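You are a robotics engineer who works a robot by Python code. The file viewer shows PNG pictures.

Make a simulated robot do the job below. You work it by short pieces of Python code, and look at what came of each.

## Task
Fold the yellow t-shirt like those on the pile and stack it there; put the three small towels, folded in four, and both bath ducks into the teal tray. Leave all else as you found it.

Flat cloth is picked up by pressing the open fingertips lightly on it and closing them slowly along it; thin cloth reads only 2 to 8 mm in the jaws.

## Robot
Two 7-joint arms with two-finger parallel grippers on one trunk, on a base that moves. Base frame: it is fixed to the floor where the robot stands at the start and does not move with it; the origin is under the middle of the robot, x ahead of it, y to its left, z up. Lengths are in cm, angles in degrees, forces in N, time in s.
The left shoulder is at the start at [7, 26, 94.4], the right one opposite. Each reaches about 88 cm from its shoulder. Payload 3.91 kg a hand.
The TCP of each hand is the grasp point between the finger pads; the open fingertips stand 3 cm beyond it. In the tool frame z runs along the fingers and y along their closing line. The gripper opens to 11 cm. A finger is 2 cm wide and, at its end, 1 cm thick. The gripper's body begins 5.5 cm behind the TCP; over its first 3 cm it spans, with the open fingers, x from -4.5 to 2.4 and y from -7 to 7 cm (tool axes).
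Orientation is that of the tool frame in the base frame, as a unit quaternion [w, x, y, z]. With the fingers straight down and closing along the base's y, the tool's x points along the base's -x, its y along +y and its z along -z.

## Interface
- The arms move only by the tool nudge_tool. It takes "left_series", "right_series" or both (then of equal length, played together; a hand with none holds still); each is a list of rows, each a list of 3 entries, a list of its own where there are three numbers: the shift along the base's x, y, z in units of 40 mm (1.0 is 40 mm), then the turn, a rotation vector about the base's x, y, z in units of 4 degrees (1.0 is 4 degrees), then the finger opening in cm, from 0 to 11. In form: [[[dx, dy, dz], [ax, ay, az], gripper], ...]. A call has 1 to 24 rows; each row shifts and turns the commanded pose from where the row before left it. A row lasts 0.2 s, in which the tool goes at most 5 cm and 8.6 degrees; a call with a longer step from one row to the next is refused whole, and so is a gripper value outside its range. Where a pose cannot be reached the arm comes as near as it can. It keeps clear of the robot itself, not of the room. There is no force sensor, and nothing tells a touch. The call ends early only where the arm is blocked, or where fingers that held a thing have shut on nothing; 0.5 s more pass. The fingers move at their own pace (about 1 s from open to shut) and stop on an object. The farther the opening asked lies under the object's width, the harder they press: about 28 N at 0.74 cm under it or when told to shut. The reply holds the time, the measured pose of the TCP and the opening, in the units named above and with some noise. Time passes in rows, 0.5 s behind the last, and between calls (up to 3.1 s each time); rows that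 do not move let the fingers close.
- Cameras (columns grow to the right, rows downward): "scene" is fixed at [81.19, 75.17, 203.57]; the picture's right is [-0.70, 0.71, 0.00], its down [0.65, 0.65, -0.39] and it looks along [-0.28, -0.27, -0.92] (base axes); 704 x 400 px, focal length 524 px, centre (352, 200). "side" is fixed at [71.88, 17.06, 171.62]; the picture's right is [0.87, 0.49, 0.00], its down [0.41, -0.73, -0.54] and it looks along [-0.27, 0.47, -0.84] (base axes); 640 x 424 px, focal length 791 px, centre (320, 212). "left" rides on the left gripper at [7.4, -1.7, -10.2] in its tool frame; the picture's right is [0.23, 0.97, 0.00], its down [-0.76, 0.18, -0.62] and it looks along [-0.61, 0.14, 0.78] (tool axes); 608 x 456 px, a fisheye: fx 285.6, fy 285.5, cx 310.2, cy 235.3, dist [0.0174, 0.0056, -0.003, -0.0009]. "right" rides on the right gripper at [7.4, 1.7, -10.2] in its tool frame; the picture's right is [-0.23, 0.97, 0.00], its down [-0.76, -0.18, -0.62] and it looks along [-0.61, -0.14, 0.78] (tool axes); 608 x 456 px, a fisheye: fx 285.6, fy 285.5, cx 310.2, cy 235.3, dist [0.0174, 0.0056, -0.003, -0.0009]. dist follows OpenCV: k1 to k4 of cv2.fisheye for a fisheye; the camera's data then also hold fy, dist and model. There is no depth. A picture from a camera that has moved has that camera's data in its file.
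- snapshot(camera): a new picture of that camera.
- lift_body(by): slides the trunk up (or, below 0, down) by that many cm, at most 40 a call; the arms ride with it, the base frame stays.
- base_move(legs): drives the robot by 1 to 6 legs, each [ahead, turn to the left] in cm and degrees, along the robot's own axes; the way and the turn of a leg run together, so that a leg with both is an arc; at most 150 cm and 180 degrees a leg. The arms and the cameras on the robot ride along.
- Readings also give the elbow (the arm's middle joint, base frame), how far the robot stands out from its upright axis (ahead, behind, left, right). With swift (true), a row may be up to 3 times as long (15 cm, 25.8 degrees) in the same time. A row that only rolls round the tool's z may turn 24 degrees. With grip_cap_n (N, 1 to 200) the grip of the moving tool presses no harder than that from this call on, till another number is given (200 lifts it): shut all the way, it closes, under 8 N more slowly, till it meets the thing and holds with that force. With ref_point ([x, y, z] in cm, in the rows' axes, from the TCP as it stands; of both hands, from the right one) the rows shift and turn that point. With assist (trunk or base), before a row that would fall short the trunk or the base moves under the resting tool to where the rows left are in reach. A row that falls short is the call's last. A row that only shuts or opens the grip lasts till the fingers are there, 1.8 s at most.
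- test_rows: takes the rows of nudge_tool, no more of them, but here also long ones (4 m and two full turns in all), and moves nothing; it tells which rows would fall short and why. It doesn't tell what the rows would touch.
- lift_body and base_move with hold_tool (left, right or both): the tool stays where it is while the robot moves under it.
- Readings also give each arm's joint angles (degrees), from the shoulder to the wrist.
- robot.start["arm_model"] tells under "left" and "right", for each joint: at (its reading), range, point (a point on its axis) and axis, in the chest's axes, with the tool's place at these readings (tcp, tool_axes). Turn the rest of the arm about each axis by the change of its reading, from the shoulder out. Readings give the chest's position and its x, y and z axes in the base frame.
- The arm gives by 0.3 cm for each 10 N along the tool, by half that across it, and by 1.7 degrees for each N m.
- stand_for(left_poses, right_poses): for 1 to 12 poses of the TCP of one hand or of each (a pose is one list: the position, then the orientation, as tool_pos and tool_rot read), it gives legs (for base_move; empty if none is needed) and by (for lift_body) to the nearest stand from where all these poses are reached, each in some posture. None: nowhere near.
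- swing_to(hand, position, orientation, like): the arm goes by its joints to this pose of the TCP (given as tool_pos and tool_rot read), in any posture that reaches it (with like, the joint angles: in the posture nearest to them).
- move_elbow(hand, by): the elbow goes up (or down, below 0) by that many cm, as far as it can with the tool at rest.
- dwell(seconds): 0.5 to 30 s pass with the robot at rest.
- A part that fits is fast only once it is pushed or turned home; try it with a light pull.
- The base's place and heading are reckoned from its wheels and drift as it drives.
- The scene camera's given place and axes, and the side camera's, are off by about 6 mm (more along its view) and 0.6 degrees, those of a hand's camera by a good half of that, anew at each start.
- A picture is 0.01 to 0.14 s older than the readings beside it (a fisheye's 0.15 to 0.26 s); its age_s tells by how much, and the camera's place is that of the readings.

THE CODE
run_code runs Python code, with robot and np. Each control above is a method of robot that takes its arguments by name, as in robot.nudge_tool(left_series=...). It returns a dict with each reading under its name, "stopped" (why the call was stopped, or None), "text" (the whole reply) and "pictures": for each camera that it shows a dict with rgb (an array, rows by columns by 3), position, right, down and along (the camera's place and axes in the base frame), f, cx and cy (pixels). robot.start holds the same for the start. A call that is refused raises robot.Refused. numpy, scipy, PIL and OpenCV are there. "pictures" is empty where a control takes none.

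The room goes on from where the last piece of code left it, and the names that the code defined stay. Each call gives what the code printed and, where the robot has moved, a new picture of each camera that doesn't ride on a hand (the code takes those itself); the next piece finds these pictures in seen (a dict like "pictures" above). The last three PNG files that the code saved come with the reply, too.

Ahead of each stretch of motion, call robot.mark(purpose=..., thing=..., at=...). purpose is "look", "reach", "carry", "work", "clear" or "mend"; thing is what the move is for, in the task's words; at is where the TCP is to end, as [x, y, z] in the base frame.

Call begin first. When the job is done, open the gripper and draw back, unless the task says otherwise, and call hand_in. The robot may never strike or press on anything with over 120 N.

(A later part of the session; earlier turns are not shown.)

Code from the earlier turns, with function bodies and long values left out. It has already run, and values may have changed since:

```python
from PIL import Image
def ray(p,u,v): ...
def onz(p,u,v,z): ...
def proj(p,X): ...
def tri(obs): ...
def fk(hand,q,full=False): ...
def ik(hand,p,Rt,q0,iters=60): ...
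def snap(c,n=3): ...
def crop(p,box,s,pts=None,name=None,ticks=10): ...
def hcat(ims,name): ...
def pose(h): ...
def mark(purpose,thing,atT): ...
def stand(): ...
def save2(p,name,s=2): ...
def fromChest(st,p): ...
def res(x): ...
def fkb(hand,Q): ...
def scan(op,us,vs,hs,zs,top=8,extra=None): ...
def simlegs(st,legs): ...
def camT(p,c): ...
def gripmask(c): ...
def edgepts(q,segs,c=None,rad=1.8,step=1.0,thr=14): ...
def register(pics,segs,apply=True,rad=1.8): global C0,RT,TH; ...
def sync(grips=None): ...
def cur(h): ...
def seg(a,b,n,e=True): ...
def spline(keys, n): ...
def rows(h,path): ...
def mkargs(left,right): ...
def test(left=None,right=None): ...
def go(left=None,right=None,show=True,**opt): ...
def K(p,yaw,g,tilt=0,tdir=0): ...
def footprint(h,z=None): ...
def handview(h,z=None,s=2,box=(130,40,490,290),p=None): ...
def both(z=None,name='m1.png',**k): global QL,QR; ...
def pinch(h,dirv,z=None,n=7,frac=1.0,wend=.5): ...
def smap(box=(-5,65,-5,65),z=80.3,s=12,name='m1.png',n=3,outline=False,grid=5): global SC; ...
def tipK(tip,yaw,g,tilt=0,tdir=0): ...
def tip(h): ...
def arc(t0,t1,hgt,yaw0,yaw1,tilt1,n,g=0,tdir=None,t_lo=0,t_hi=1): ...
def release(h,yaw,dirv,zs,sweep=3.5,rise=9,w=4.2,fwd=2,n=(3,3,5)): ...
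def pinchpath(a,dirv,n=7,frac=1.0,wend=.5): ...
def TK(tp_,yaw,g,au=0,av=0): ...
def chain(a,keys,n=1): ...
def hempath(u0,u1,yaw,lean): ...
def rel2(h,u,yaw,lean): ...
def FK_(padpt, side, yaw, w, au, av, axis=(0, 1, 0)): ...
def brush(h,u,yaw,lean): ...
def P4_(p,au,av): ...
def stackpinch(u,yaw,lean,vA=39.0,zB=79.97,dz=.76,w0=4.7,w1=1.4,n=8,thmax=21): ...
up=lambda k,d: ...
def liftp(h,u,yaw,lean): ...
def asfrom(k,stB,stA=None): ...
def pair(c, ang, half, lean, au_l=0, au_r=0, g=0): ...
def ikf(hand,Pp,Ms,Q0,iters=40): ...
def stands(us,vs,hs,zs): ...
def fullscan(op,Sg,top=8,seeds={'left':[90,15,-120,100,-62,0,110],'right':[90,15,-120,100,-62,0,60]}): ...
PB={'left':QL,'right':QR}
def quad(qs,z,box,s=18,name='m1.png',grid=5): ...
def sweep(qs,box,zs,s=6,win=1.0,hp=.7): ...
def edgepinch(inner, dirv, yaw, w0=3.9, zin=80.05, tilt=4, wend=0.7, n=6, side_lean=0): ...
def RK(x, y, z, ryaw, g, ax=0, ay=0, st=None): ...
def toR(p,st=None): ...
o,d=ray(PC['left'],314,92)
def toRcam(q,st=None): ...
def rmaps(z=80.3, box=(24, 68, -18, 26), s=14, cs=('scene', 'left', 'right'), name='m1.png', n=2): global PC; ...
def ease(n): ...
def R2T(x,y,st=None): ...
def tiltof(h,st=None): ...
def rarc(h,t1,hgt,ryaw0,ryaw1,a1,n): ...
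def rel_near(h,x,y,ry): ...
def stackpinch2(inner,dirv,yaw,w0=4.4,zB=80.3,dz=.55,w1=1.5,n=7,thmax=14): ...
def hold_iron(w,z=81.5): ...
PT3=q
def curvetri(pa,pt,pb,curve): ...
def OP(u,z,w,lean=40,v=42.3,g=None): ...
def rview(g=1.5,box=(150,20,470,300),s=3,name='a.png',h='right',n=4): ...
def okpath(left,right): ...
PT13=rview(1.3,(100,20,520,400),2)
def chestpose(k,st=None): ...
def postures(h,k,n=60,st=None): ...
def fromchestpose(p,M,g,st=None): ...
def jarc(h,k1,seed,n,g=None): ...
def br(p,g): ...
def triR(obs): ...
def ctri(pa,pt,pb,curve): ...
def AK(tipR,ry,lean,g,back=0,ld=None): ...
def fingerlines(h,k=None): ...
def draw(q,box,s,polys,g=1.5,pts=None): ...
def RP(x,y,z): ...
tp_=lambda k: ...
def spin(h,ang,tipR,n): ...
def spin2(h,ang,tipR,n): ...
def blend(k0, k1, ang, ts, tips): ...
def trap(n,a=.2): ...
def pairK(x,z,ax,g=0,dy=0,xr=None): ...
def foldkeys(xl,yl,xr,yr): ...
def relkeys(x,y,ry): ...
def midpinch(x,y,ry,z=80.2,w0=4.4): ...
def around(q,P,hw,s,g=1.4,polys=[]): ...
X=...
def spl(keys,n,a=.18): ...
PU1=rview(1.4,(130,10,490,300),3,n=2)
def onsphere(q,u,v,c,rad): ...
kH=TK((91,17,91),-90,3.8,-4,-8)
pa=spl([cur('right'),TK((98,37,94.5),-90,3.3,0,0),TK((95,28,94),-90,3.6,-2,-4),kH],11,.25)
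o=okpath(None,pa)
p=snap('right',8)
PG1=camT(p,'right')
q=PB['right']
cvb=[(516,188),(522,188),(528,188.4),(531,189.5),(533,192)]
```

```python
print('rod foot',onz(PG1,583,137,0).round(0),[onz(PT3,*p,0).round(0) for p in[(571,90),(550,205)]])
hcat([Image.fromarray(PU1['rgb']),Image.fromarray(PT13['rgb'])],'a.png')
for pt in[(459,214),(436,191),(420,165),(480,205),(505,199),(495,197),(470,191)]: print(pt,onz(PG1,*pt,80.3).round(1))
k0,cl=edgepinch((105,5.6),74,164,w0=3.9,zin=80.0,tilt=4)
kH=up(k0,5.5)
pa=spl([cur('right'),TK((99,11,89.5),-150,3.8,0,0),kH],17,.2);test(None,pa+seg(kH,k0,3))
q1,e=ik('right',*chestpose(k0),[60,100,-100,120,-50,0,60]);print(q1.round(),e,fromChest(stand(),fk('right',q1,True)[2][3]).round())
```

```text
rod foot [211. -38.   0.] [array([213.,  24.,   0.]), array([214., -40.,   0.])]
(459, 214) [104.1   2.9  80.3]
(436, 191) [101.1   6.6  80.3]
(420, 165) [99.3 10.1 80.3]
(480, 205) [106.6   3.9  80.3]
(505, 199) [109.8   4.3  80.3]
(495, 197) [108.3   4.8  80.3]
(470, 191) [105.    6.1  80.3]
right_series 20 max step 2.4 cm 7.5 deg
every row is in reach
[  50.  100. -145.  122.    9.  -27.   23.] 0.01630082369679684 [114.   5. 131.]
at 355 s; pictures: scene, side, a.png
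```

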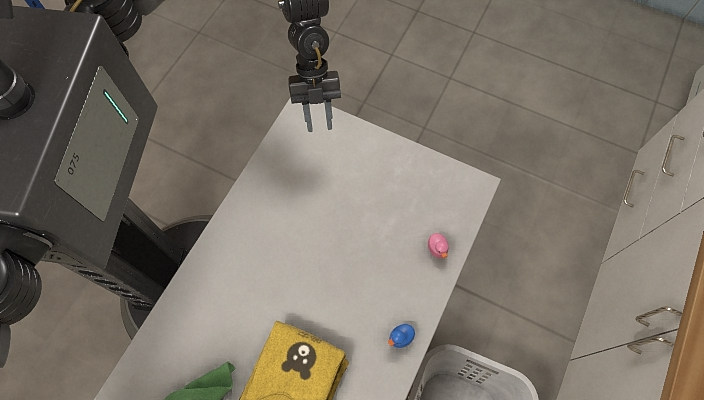

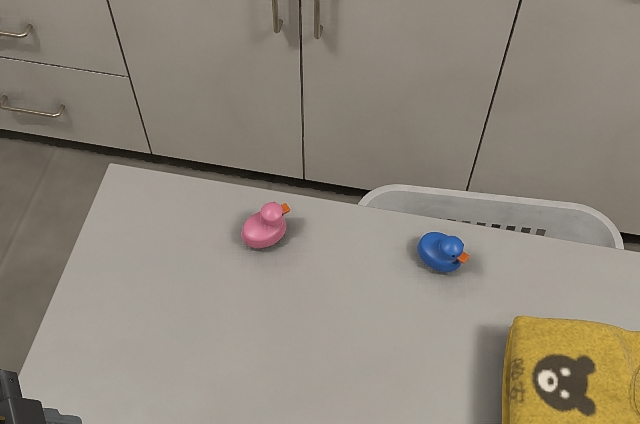

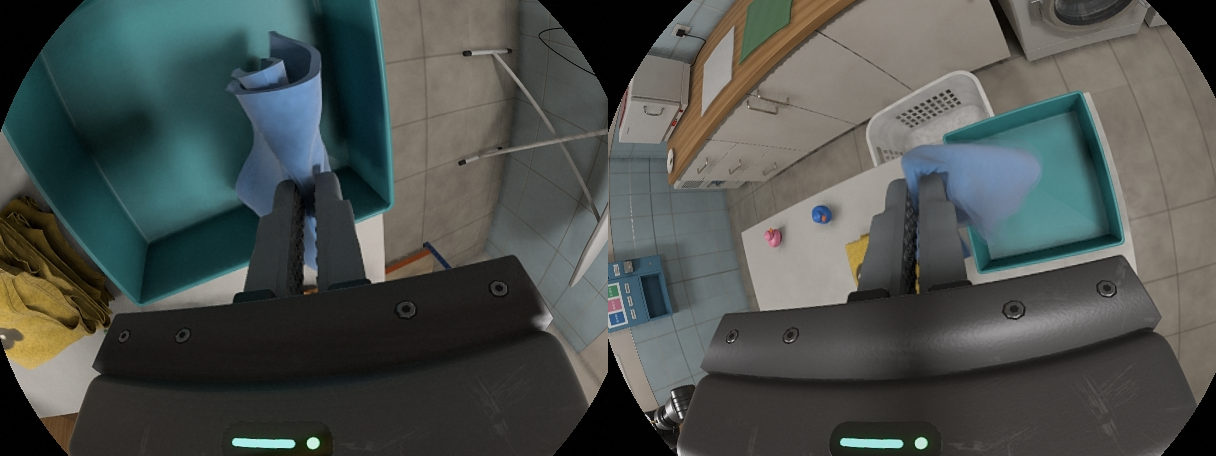

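```python
def carrykeys(ry0):
    return [RK(6,-57,92,ry0+3,0,3,-5),RK(14,-63,106,ry0+12,0,12,-15),RK(30,-65,120,ry0+25,0,28,-18),RK(50,-52,122.5,ry0+35,0,38,-5),RK(62,-28,122,95,0,36,15),RK(59,-5,120,90,0,20,25),RK(53,4,117,90,0,8,20)]
ks=carrykeys(55)
print(okpath(None,spl([cur('right'),TK((99,11,89.5),-150,3.8,0,0),kH],4)+[k0]+spl([k0]+ks,19,.05)))
```

```text
right hand would fall short: row 22, 23, 24 (row 22: joint 1, 2 at its end (1 is at the shoulder); short by 7.6 cm and 6.0 degrees; another posture of the arm reaches the
at 355 s; pictures: scene, side
```

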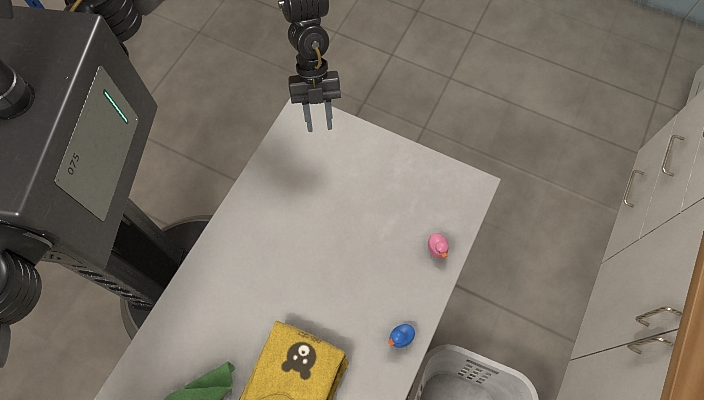

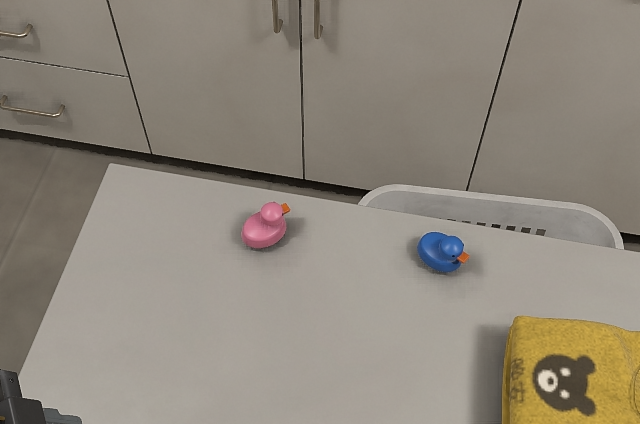

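```python
mark('reach','orange towel',k0[0])
r=go(None,pa+[pa[-1]])
p=snap('right',5);PO1=camT(p,'right')
hcat([draw(PO1,(150,20,470,300),3,[np.vstack([Q,Q[:1]]) for Q in fingerlines('right',k0)],1.2)],'a.png')
quad([br(PO1,1.2),br(PG1,1.2)],80.3,(96,116,-2,18),s=28,name='b.png')
```

```text
left [15.19 16.76 99.58] yaw 33.8 z [ 0.4   0.28 -0.87] w 3.5 [95, 60, -114, 122, -44, -1, 74]
right [104.41   3.5   88.39] yaw 164.0 z [ 0.02  0.07 -1.  ] w 3.73 [87, 134, -134, 129, -46, -26, 18]
t 358.6 base [ 54.7 -16.9] 108.9 chest z 129.94 out [50.0, 28.0, 65.0, 63.0] stopped None
   right meas-cmd [ 0.01 -0.03  0.03] rot [ 0.2  0.2 -0. ]
at 359 s; pictures: scene, side, a.png, b.png
```

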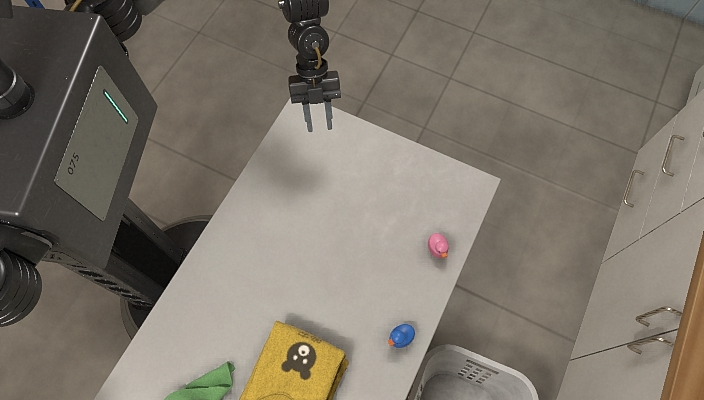

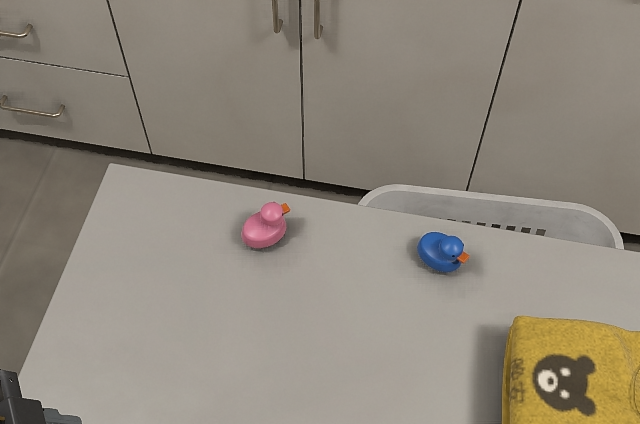

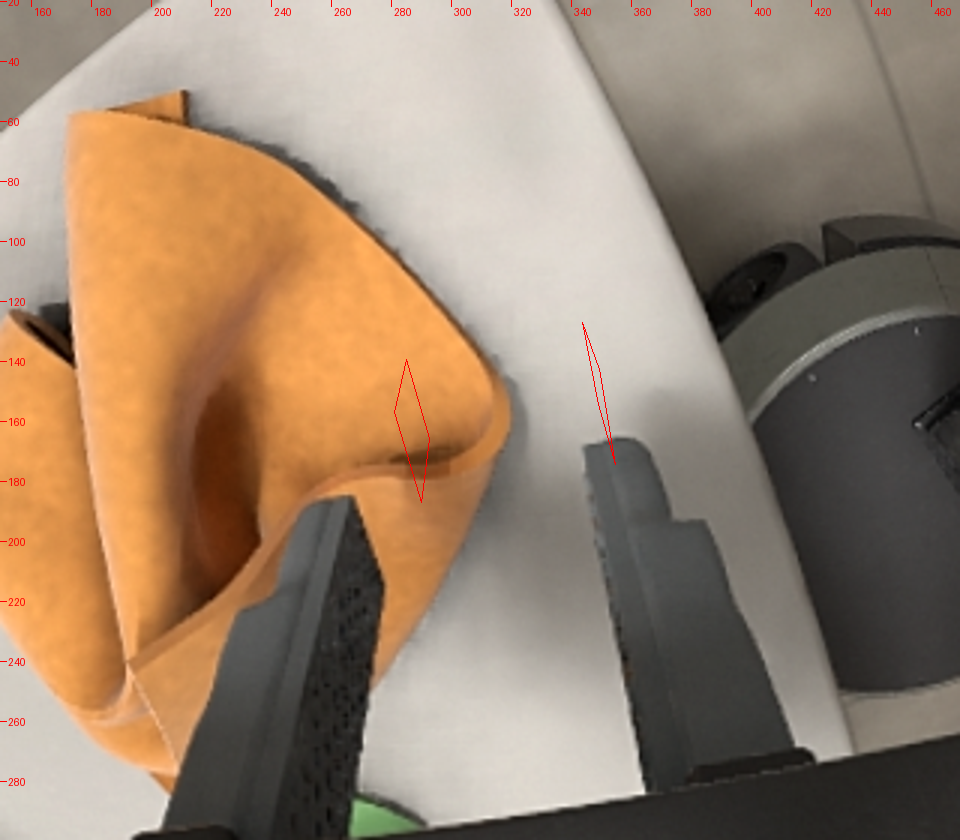

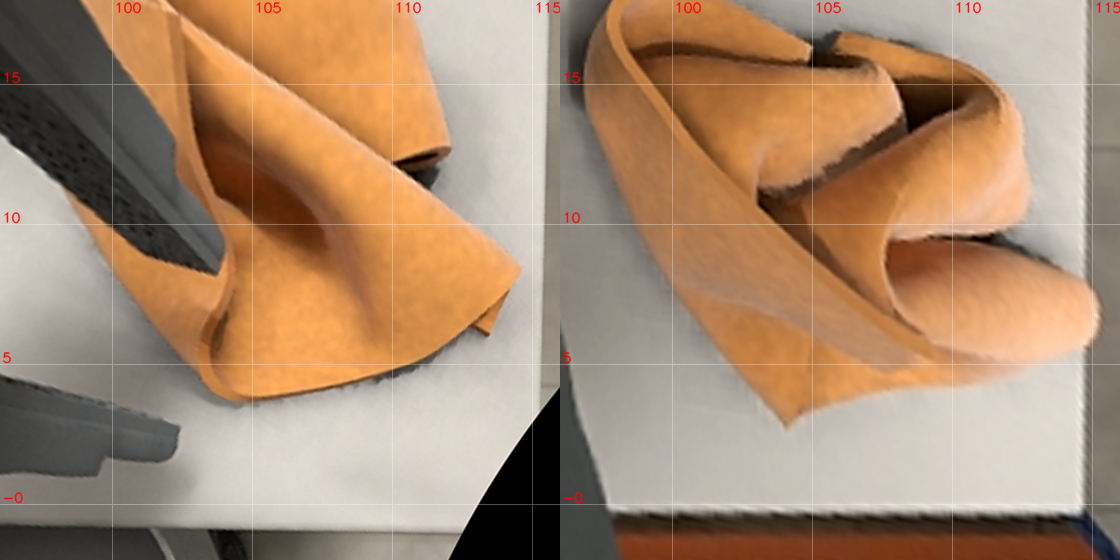

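```python
p=snap('right',10);PO1=camT(p,'right');print(PO1['position'])
hcat([crop(PO1,(180,120,340,280),6),crop(PG1,(400,120,560,230),6)],'a.png')
def epi(pa,pt,pb,zs=np.arange(80,88,1.)): return [(float(z),tuple(proj(pb,onz(pa,*pt,z)).round().astype(int).tolist())) for z in zs]
print(epi(PG1,(497,196),PO1));print(epi(PG1,(459,214),PO1));print(epi(PG1,(470,191),PO1))
```

```text
[110.3885407   -0.43266256  97.69899635]
[(80.0, (272, 98)), (81.0, (262, 119)), (82.0, (251, 141)), (83.0, (241, 164)), (84.0, (231, 188)), (85.0, (221, 212)), (86.0, (211, 237)), (87.0, (202, 262))]
[(80.0, (334, 142)), (81.0, (323, 161)), (82.0, (312, 181)), (83.0, (300, 201)), (84.0, (288, 223)), (85.0, (276, 244)), (86.0, (264, 266)), (87.0, (252, 288))]
[(80.0, (285, 152)), (81.0, (276, 171)), (82.0, (266, 190)), (83.0, (257, 209)), (84.0, (247, 230)), (85.0, (238, 250)), (86.0, (229, 270)), (87.0, (220, 291))]
at 359 s; pictures: a.png
```

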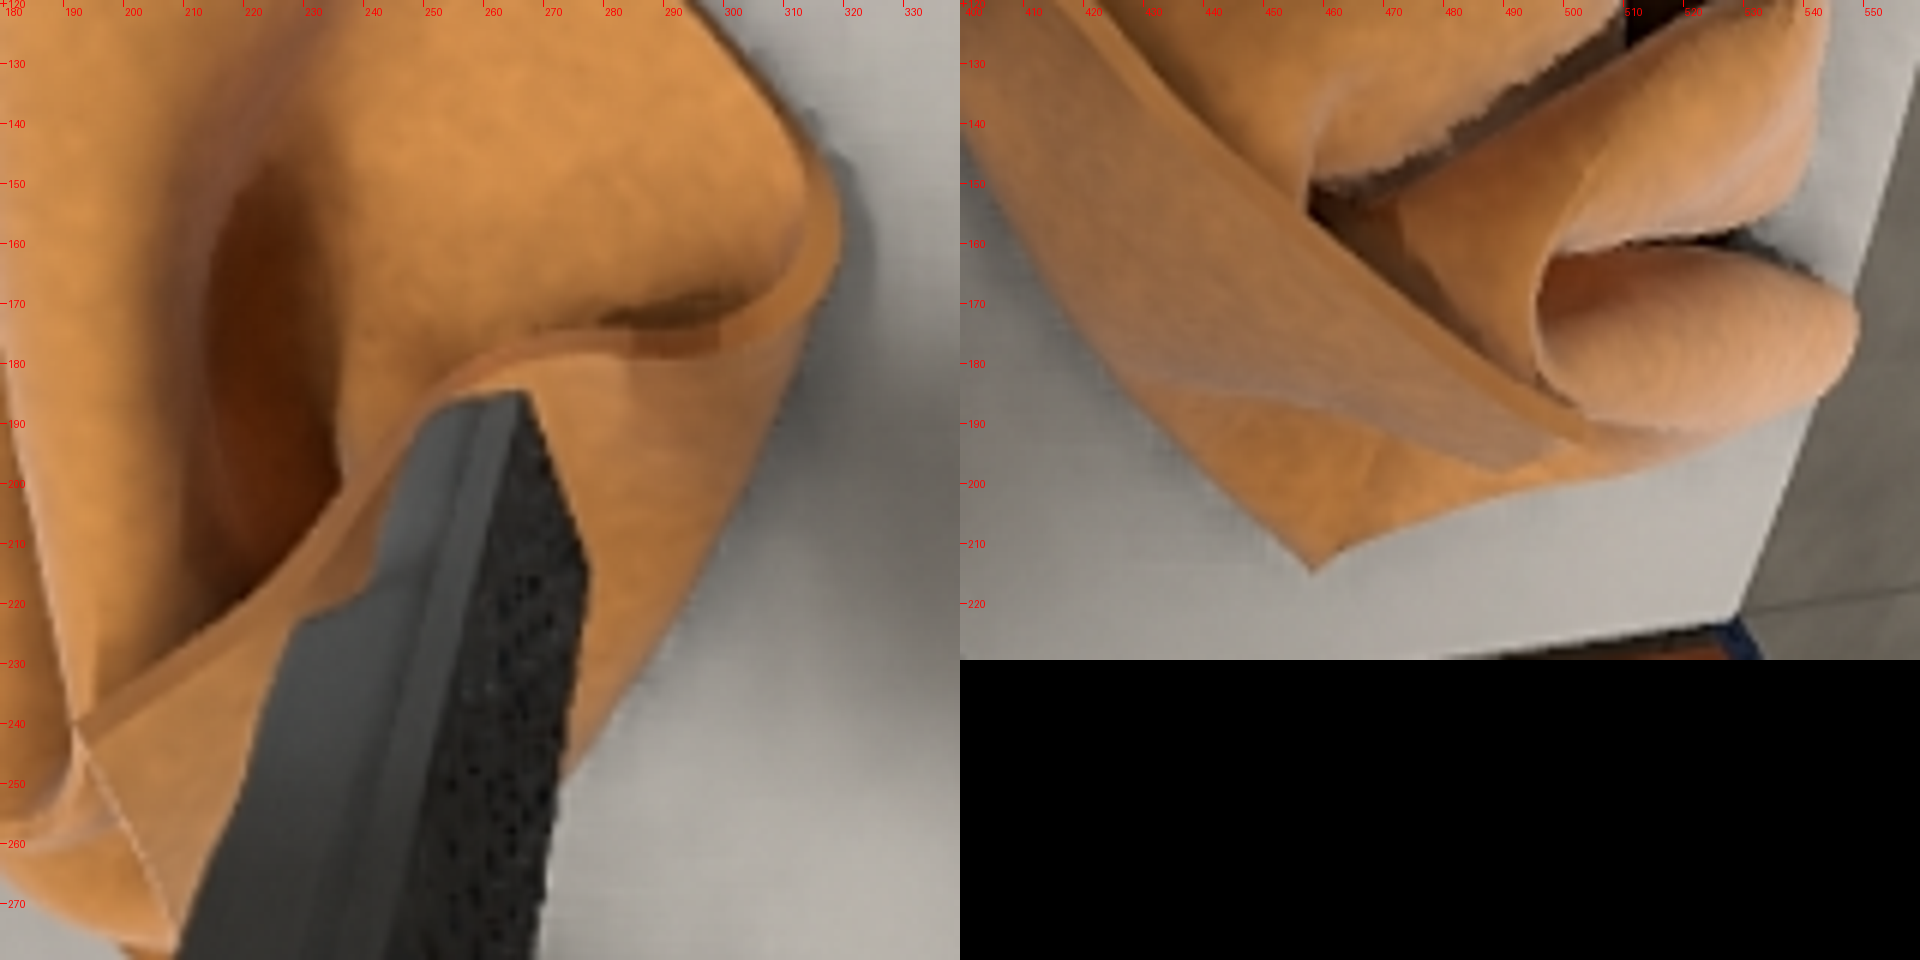

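```python
hcat([crop(br(PG1,1.15),(380,60,560,170),6),crop(br(PB['right'],1.15),(530,160,600,230),10)],'a.png')
save2(PO1,'b.png',2)
```

```text
at 359 s; pictures: a.png, b.png
```

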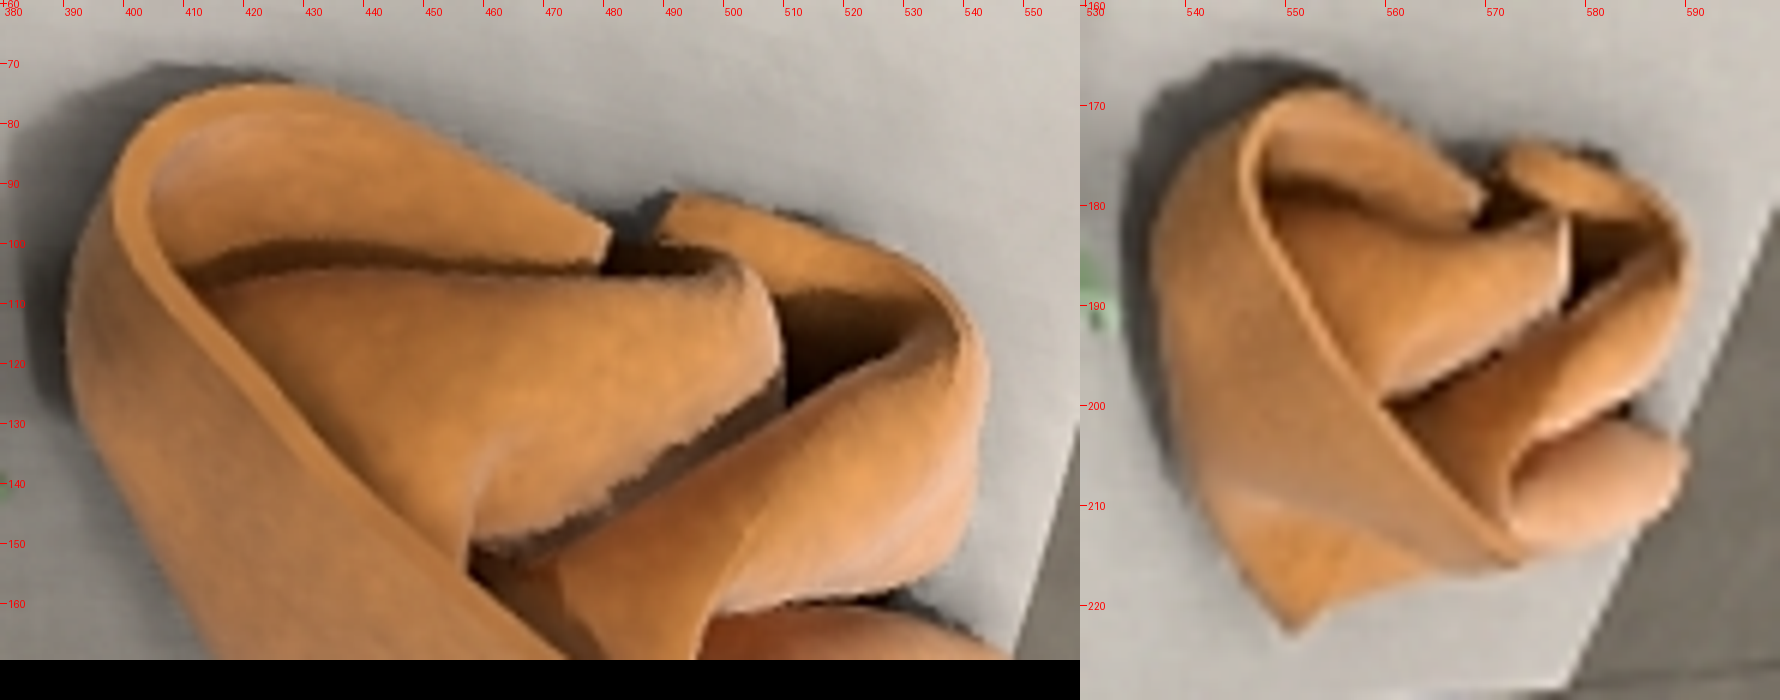

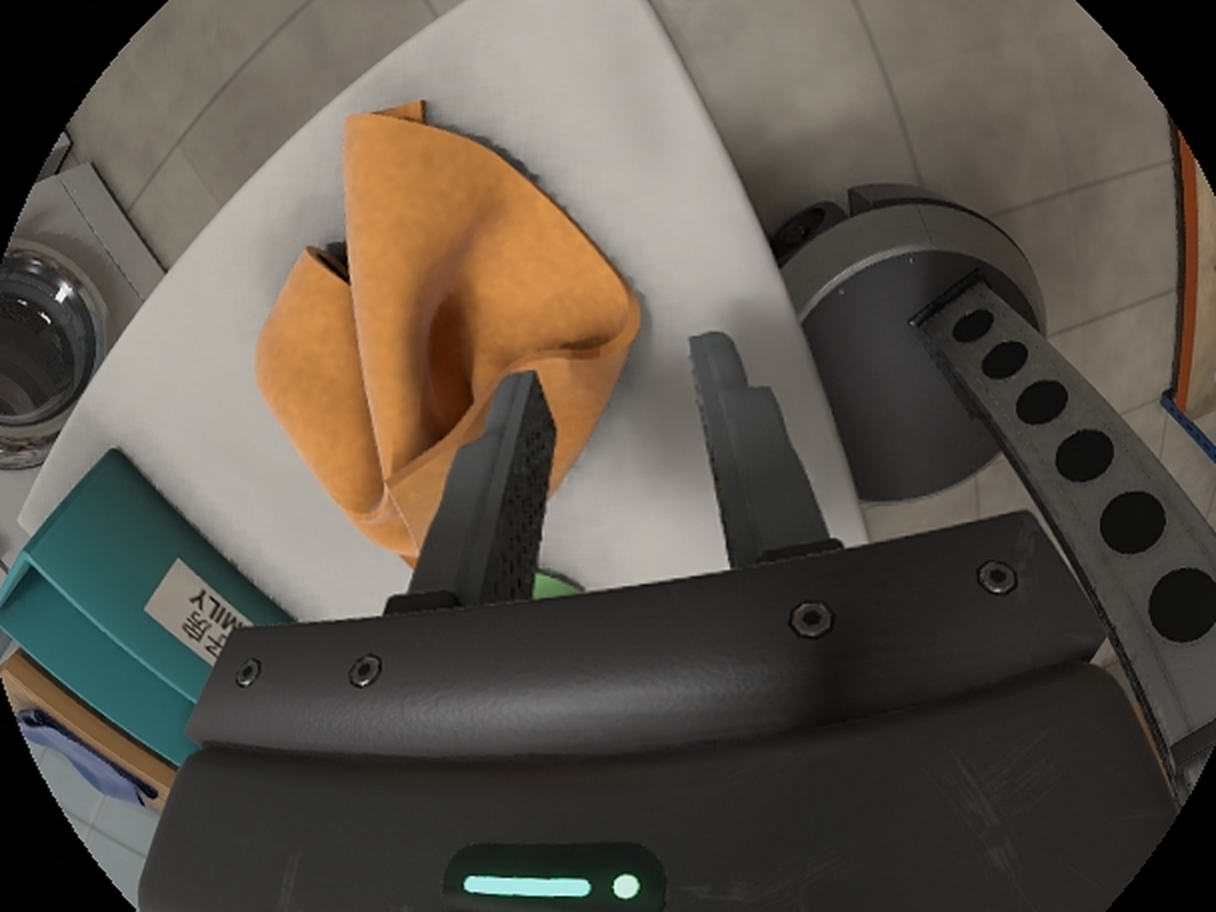

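```python
cvo=[(316,160),(310,171),(298,177),(278,176),(262,180),(248,190),(238,205),(226,220),(210,231),(194,241)]
for pt in[(466,209),(480,203),(495,196),(500,190),(490,181),(480,173),(470,164),(457,154)]: print(pt,curvetri(PG1,pt,PO1,cvo))
# correct the old view by common points
q=PB['right']
print('apex',tri([(PG1,458,214),(PO1,320,158)]))
pairs=[((458,214),(550.5,223)),((481,99),(569.5,179.5)),((493,91),(573,174)),((457,154),(559.5,200)),((549,173),(590,205.5)),((379,142),(532.5,192.5))]
for a,b in pairs: print(a,tri([(PG1,*a),(q,*b)]))
cvq=[(573,215),(566,207),(559.5,199),(552,187),(547,178),(547,173),(551,169),(556,169.5),(563,174),(569.5,178.5)]
for pt in[(480,173),(457,154),(435,134),(415,113),(403,97),(404,84),(420,76),(445,81),(465,90)]: print(pt,curvetri(PG1,pt,q,cvq))
```

```text
(466, 209) ((array([103.98,   5.29,  82.07]), [0.0, 0.0]), array([297., 177.]))
(480, 203) ((array([105.02,   6.62,  82.83]), [0.01, 0.01]), array([268., 178.]))
(495, 196) ((array([104.84,   9.68,  85.38]), [0.01, 0.01]), array([219., 225.]))
(500, 190) ((array([104.89,  10.7 ,  85.83]), [0.0, 0.0]), array([204., 235.]))
(490, 181) ((array([104.45,  10.77,  84.66]), [0.01, 0.01]), array([214., 228.]))
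(480, 173) ((array([104.02,  10.79,  83.47]), [0.01, 0.01]), array([224., 222.]))
(470, 164) ((array([103.77,  10.6 ,  81.76]), [0.0, 0.0]), array([235., 209.]))
(457, 154) ((array([103.6,   9.9,  78.9]), [0.0, 0.0]), array([253., 186.]))
apex (array([103.87,   3.63,  80.88]), [0.19, 0.19])
(458, 214) (array([102.35,   6.78,  83.58]), [0.36, 0.36])
(481, 99) (array([104.88,  16.84,  81.06]), [0.42, 0.42])
(493, 91) (array([107.21,  16.66,  78.96]), [0.41, 0.41])
(457, 154) (array([101.38,  14.11,  84.4 ]), [0.52, 0.52])
(549, 173) (array([119.81,   4.09,  76.01]), [0.51, 0.51])
(379, 142) (array([95.61, 14.61, 82.19]), [0.46, 0.46])
(480, 173) ((array([99.26, 17.76, 92.  ]), [0.26, 0.26]), array([573., 215.]))
(457, 154) ((array([96.91, 20.34, 94.31]), [0.13, 0.13]), array([573., 215.]))
(435, 134) ((array([95.6 , 21.82, 95.61]), [0.02, 0.02]), array([573., 215.]))
(415, 113) ((array([95.75, 21.21, 92.86]), [0.0, 0.0]), array([565., 206.]))
(403, 97) ((array([96.01, 20.64, 89.72]), [0.0, 0.0]), array([558., 196.]))
(404, 84) ((array([97.23, 19.54, 84.63]), [0.0, 0.0]), array([549., 182.]))
(420, 76) ((array([99.55, 18.56, 80.2 ]), [0.0, 0.0]), array([548., 172.]))
(445, 81) ((array([102.83,  16.87,  77.  ]), [0.01, 0.01]), array([552., 169.]))
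(465, 90) ((array([105.82,  15.09,  74.99]), [0.0, 0.0]), array([557., 170.]))
at 359 s; pictures: none, as the robot has not moved
```

```python
hcat([crop(br(PO1,1.1),(165,205,245,295),10),crop(br(PG1,1.1),(450,140,530,215),10)],'a.png')
print('corner',tri([(PO1,193,241),(PG1,503,192)]))
cv2_=[(503,192),(490,181),(475,169),(457,154),(435,134),(415,113),(403,97)]
for pt in[(197,249),(201,258),(205,267),(209,276)]: print(pt,curvetri(PO1,pt,PG1,cv2_))
cv1_=[(458,214),(466,209),(480,203),(492,199),(498,196),(503,192)]
for pt in[(202,238),(212,233),(226,223),(238,208),(250,192),(262,182)]: print(pt,curvetri(PO1,pt,PG1,cv1_))
print('ridge',[curvetri(PO1,pt,PG1,[(549,173),(535,163),(515,160),(498,162),(496,170),(498,182),(505,190)]) for pt in[(176,110),(182,170),(188,215)]])
```

```text
corner (array([104.98,  11.04,  86.41]), [0.17, 0.17])
(197, 249) ((array([104.61,  11.21,  86.57]), [0.0, 0.0]), array([502., 191.]))
(201, 258) ((array([103.78,  11.82,  86.28]), [0.0, 0.0]), array([493., 184.]))
(205, 267) ((array([102.85,  12.52,  85.94]), [0.0, 0.0]), array([482., 175.]))
(209, 276) ((array([101.79,  13.34,  85.54]), [0.0, 0.0]), array([469., 164.]))
(202, 238) ((array([104.92,  10.68,  86.17]), [0.0, 0.0]), array([502., 193.]))
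(212, 233) ((array([104.79,  10.1 ,  85.88]), [0.0, 0.0]), array([498., 196.]))
(226, 223) ((array([104.69,   9.3 ,  85.28]), [0.0, 0.0]), array([492., 199.]))
(238, 208) ((array([104.87,   8.5 ,  84.53]), [0.0, 0.0]), array([489., 200.]))
(250, 192) ((array([105.11,   7.66,  83.73]), [0.01, 0.01]), array([486., 201.]))
(262, 182) ((array([105.11,   6.96,  83.11]), [0.01, 0.01]), array([483., 202.]))
ridge [((array([111.63,   9.76,  81.46]), [0.01, 0.01]), array([535., 163.])), ((array([108.33,  11.26,  82.82]), [0.01, 0.01]), array([519., 161.])), ((array([105.87,  12.24,  84.08]), [0.0, 0.0]), array([504., 161.]))]
at 359 s; pictures: a.png
```

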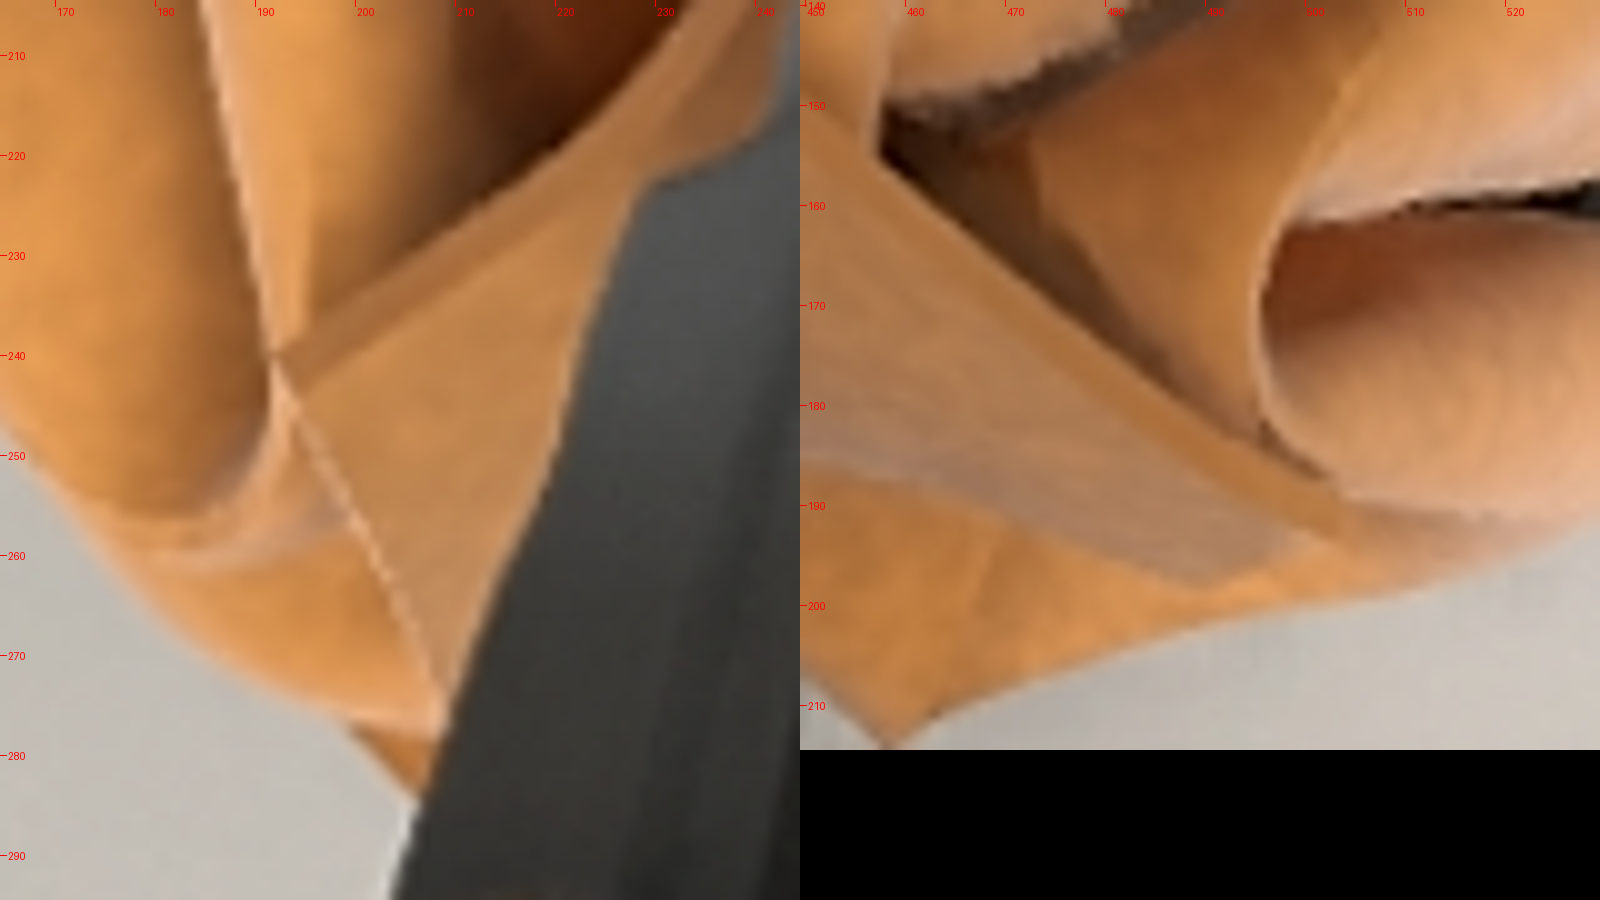

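```python
def DK(tipT,d,n,xhint,g,back=0):
    d=np.array(d,float);d/=np.linalg.norm(d);c=np.array(n,float);c-=d*(c@d);c/=np.linalg.norm(c);x=np.cross(c,d)
    if x@np.array(xhint,float)<0: x=-x
    M=np.c_[x,np.cross(d,x),d];return (np.array(tipT,float)-(3+back)*d,M,g)
Co=np.array([105.0,11.05,86.45]);bo=np.array([-.75,-.22,-.62]);no=np.array([.51,.41,-.76])
do=(-.69,-.23,-.68)
gt=Co+2.9*bo-.25*no
kg=DK(gt,do,no,(1,-1,0),2.8);kp=DK(gt,do,no,(1,-1,0),2.8,5.0)
pa=spl([cur('right'),TK((106.5,6.5,89.5),145,3.3,-20,-3),kp],12,.25);test(None,pa+seg(kp,kg,3))
print([tuple(tp_(k).round(1).tolist()) for k in pa[::2]])
```

```text
right_series 15 max step 2.2 cm 7.0 deg
every row is in reach
[(104.7, 3.9, 85.8), (105.7, 4.7, 87.7), (106.5, 6.1, 89.4), (106.5, 7.7, 89.6), (106.4, 9.5, 89.3), (106.2, 11.1, 88.5)]
at 359 s; pictures: scene, side
```

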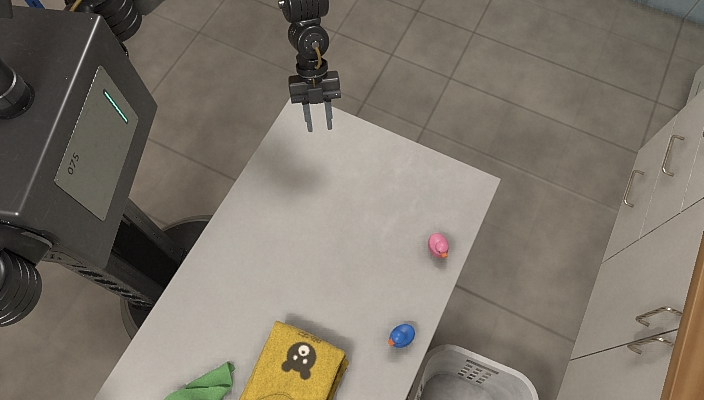

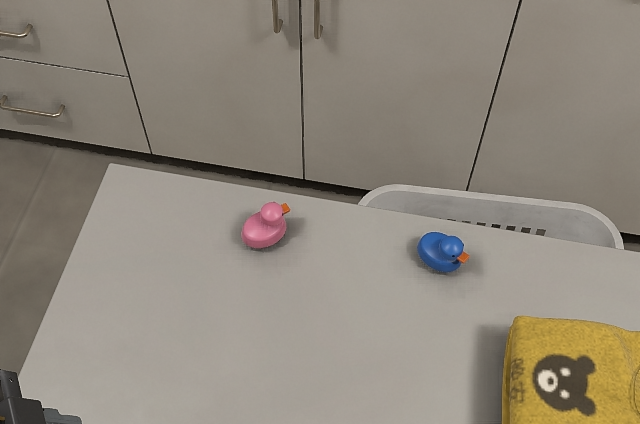

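```python
mark('reach','orange towel',kg[0])
r=go(None,pa+[pa[-1]])
p=snap('right',5);PO2=camT(p,'right')
draw(PO2,(200,60,420,280),4,fingerlines('right',kg),1.2,pts=[Co]).save('a.png')
```

```text
left [15.2  16.75 99.58] yaw 33.8 z [ 0.4   0.28 -0.87] w 3.5 [95, 60, -114, 123, -44, -1, 74]
right [108.28  12.15  90.33] yaw 117.4 z [-0.69 -0.23 -0.68] w 2.77 [84, 101, -137, 79, -58, 54, 48]
t 361.6 base [ 54.7 -16.9] 108.9 chest z 129.77 out [50.0, 28.0, 65.0, 80.0] stopped None
   right meas-cmd [ 0.04 -0.    0.02] rot [ 0.1  0.  -0.1]
at 362 s; pictures: scene, side, a.png
```

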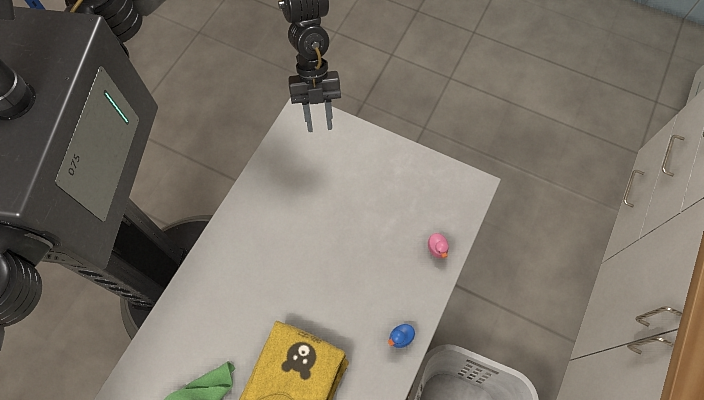

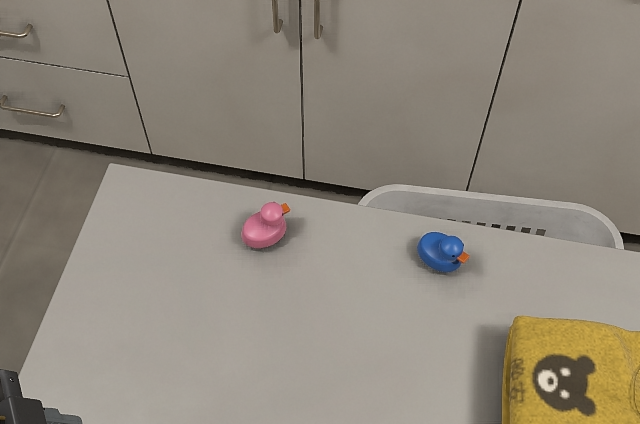

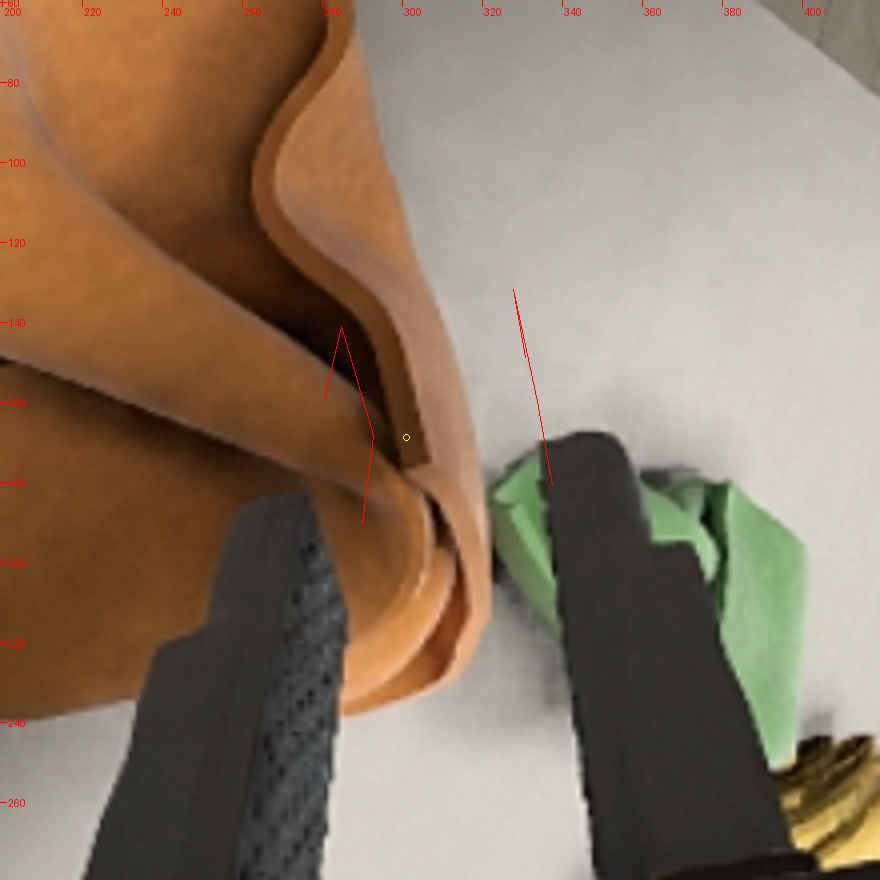

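```python
Co2,e=tri([(PO1,193,241),(PG1,503,192),(PO2,303,176)]);print(Co2,e)
gt=Co2+2.8*bo-.65*no
kg=DK(gt,do,no,(1,-1,0),2.8)
mark('reach','orange towel',kg[0])
r=go(None,seg(cur('right'),kg,4)+[kg])
p=snap('right',4);PO3=camT(p,'right')
draw(PO3,(200,60,420,280),4,[],1.3).save('a.png')
```

```text
[104.91  11.24  86.5 ] [0.23, 0.23, 0.22]
left [15.19 16.76 99.56] yaw 33.7 z [ 0.4   0.28 -0.87] w 3.5 [95, 60, -114, 122, -44, -1, 74]
right [104.53  11.08  87.36] yaw 117.5 z [-0.69 -0.23 -0.68] w 2.77 [74, 99, -139, 88, -36, 50, 63]
t 362.7 base [ 54.7 -16.9] 108.9 chest z 129.86 out [50.0, 28.0, 65.0, 76.0] stopped None
   right meas-cmd [-0.03  0.03  0.05] rot [ 0.1 -0.1 -0. ]
at 363 s; pictures: scene, side, a.png
```

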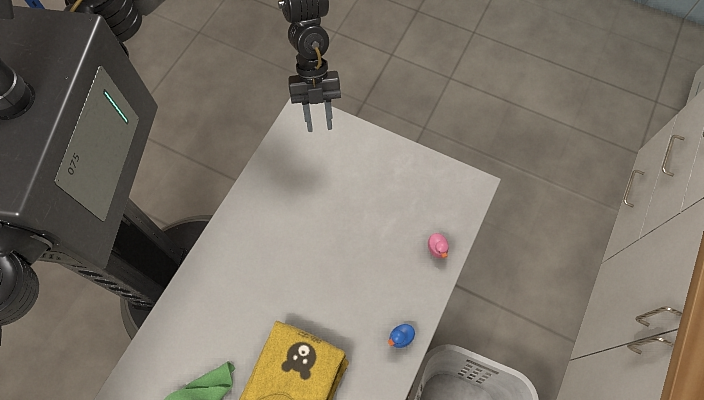

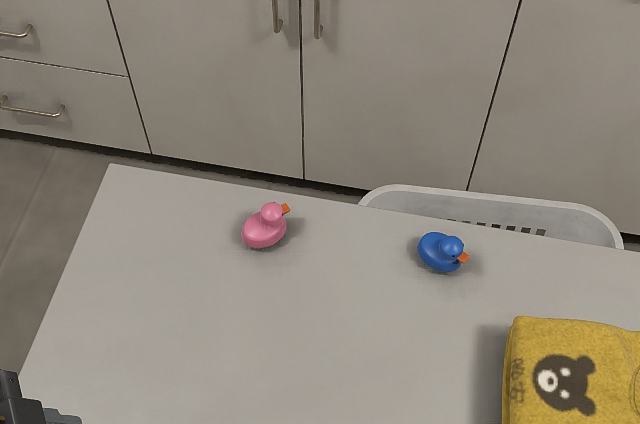

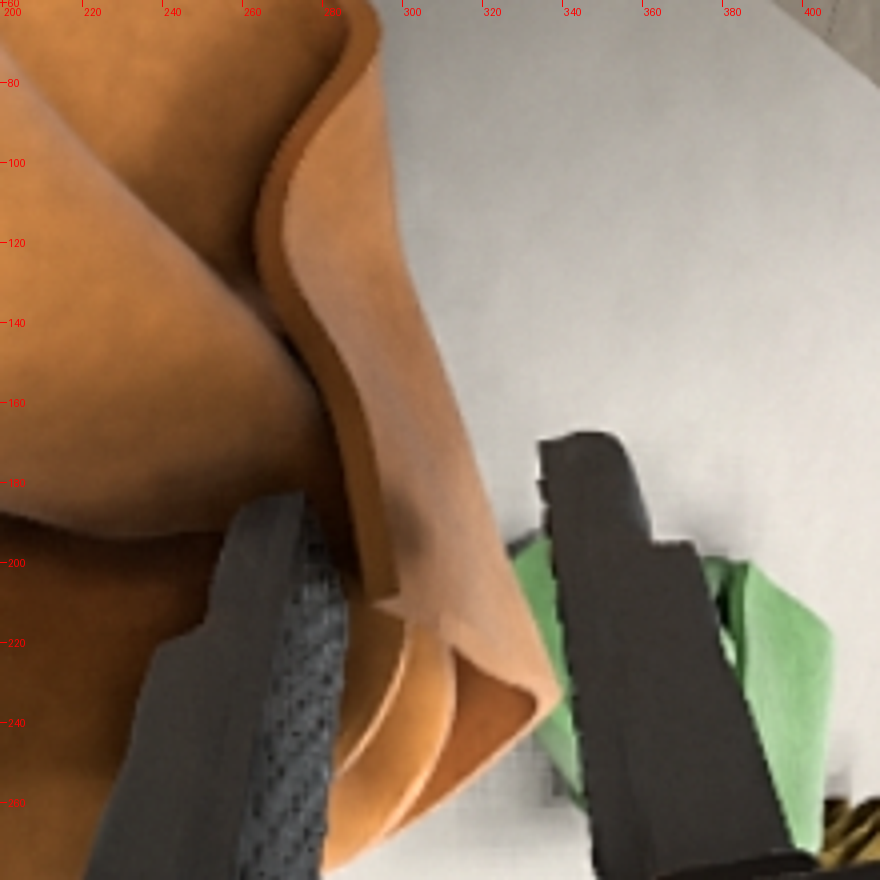

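```python
p_,M_,g_=pose('right')
def intool(X,h='right'):
    p_,M_,g_=pose(h);return ((np.array(X)-p_)@M_).round(2)
print('expected px',proj(PO3,Co2),intool(Co2))
X,e=tri([(PO2,303,176),(PO3,295,209)]);print(X,e,intool(X))
o,d=ray(PO3,295,209);d=d/np.linalg.norm(d)
for s in(12,13,14,15,16,17): print(s,intool(o+s*d),(o+s*d).round(1))
draw(PO3,(260,130,350,250),9,[],1.6).save('a.png')
```

```text
Traceback (most recent call last):
  File "code180", line 1, in <module>
    p_,M_,g_=pose('right')
    ^^^^^^^^
ValueError: not enough values to unpack (expected 3, got 2)
at 363 s; pictures: none, as the robot has not moved
```

```python
def intool(X,h='right'):
    p_,M_=pose(h)[:2];return ((np.array(X)-p_)@M_).round(2)
print('expected px',proj(PO3,Co2),intool(Co2))
X,e=tri([(PO2,303,176),(PO3,295,209)]);print(X,e,intool(X))
o,d=ray(PO3,295,209);d=d/np.linalg.norm(d)
for s in(12,13,14,15,16,17): print(s,intool(o+s*d),(o+s*d).round(1))
draw(PO3,(260,130,350,250),9,[],1.6).save('a.png')
```

```text
expected px [287.22105271 220.32792445] [ 0.18 -0.89  0.29]
[100.21  12.85  82.73] [0.05, 0.05] [-2.74 -1.63  5.75]
12 [ 0.49 -0.49  0.55] [104.6  10.7  86.6]
13 [-0.04 -0.66  1.39] [103.9  11.1  85.9]
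14 [-0.56 -0.84  2.22] [103.2  11.4  85.3]
15 [-1.08 -1.01  3.06] [102.5  11.8  84.7]
16 [-1.6  -1.19  3.89] [101.8  12.1  84.1]
17 [-2.12 -1.37  4.72] [101.1  12.4  83.5]
at 363 s; pictures: a.png
```

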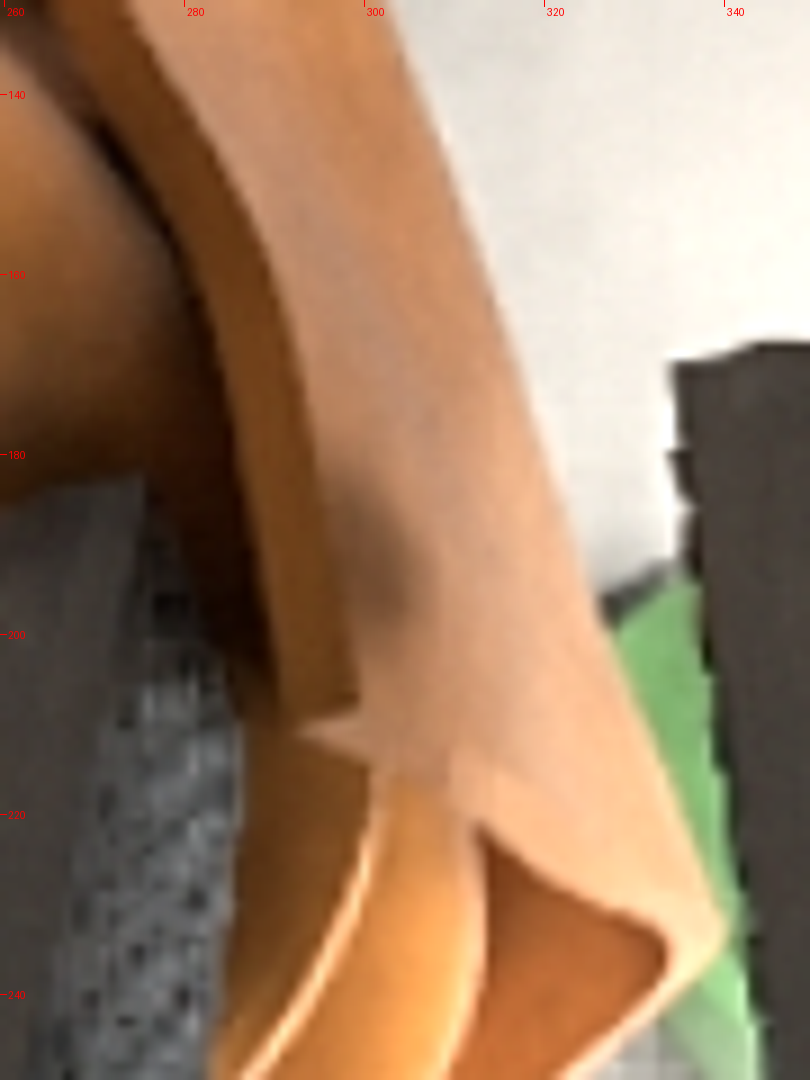

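```python
c=cur('right');k1=(c[0]+.5*c[1][:,2],c[1],2.8)
mark('reach','orange towel',k1[0])
r=go(None,[k1,(k1[0],k1[1],0)])
p=snap('right',4);PO4=camT(p,'right')
draw(PO4,(200,60,420,280),4,[],1.3).save('a.png')
```

```text
left [15.2  16.75 99.57] yaw 33.7 z [ 0.4   0.28 -0.87] w 3.5 [95, 60, -114, 122, -44, -1, 74]
right [104.25  10.92  86.98] yaw 117.5 z [-0.69 -0.23 -0.68] w 0.26 [75, 99, -141, 89, -34, 50, 64]
t 363.7 base [ 54.7 -16.9] 108.9 chest z 129.86 out [50.0, 28.0, 65.0, 76.0] stopped None
   right meas-cmd [ 0.04 -0.02  0.01] rot [ 0.1 -0.1 -0. ]
at 364 s; pictures: scene, side, a.png
```

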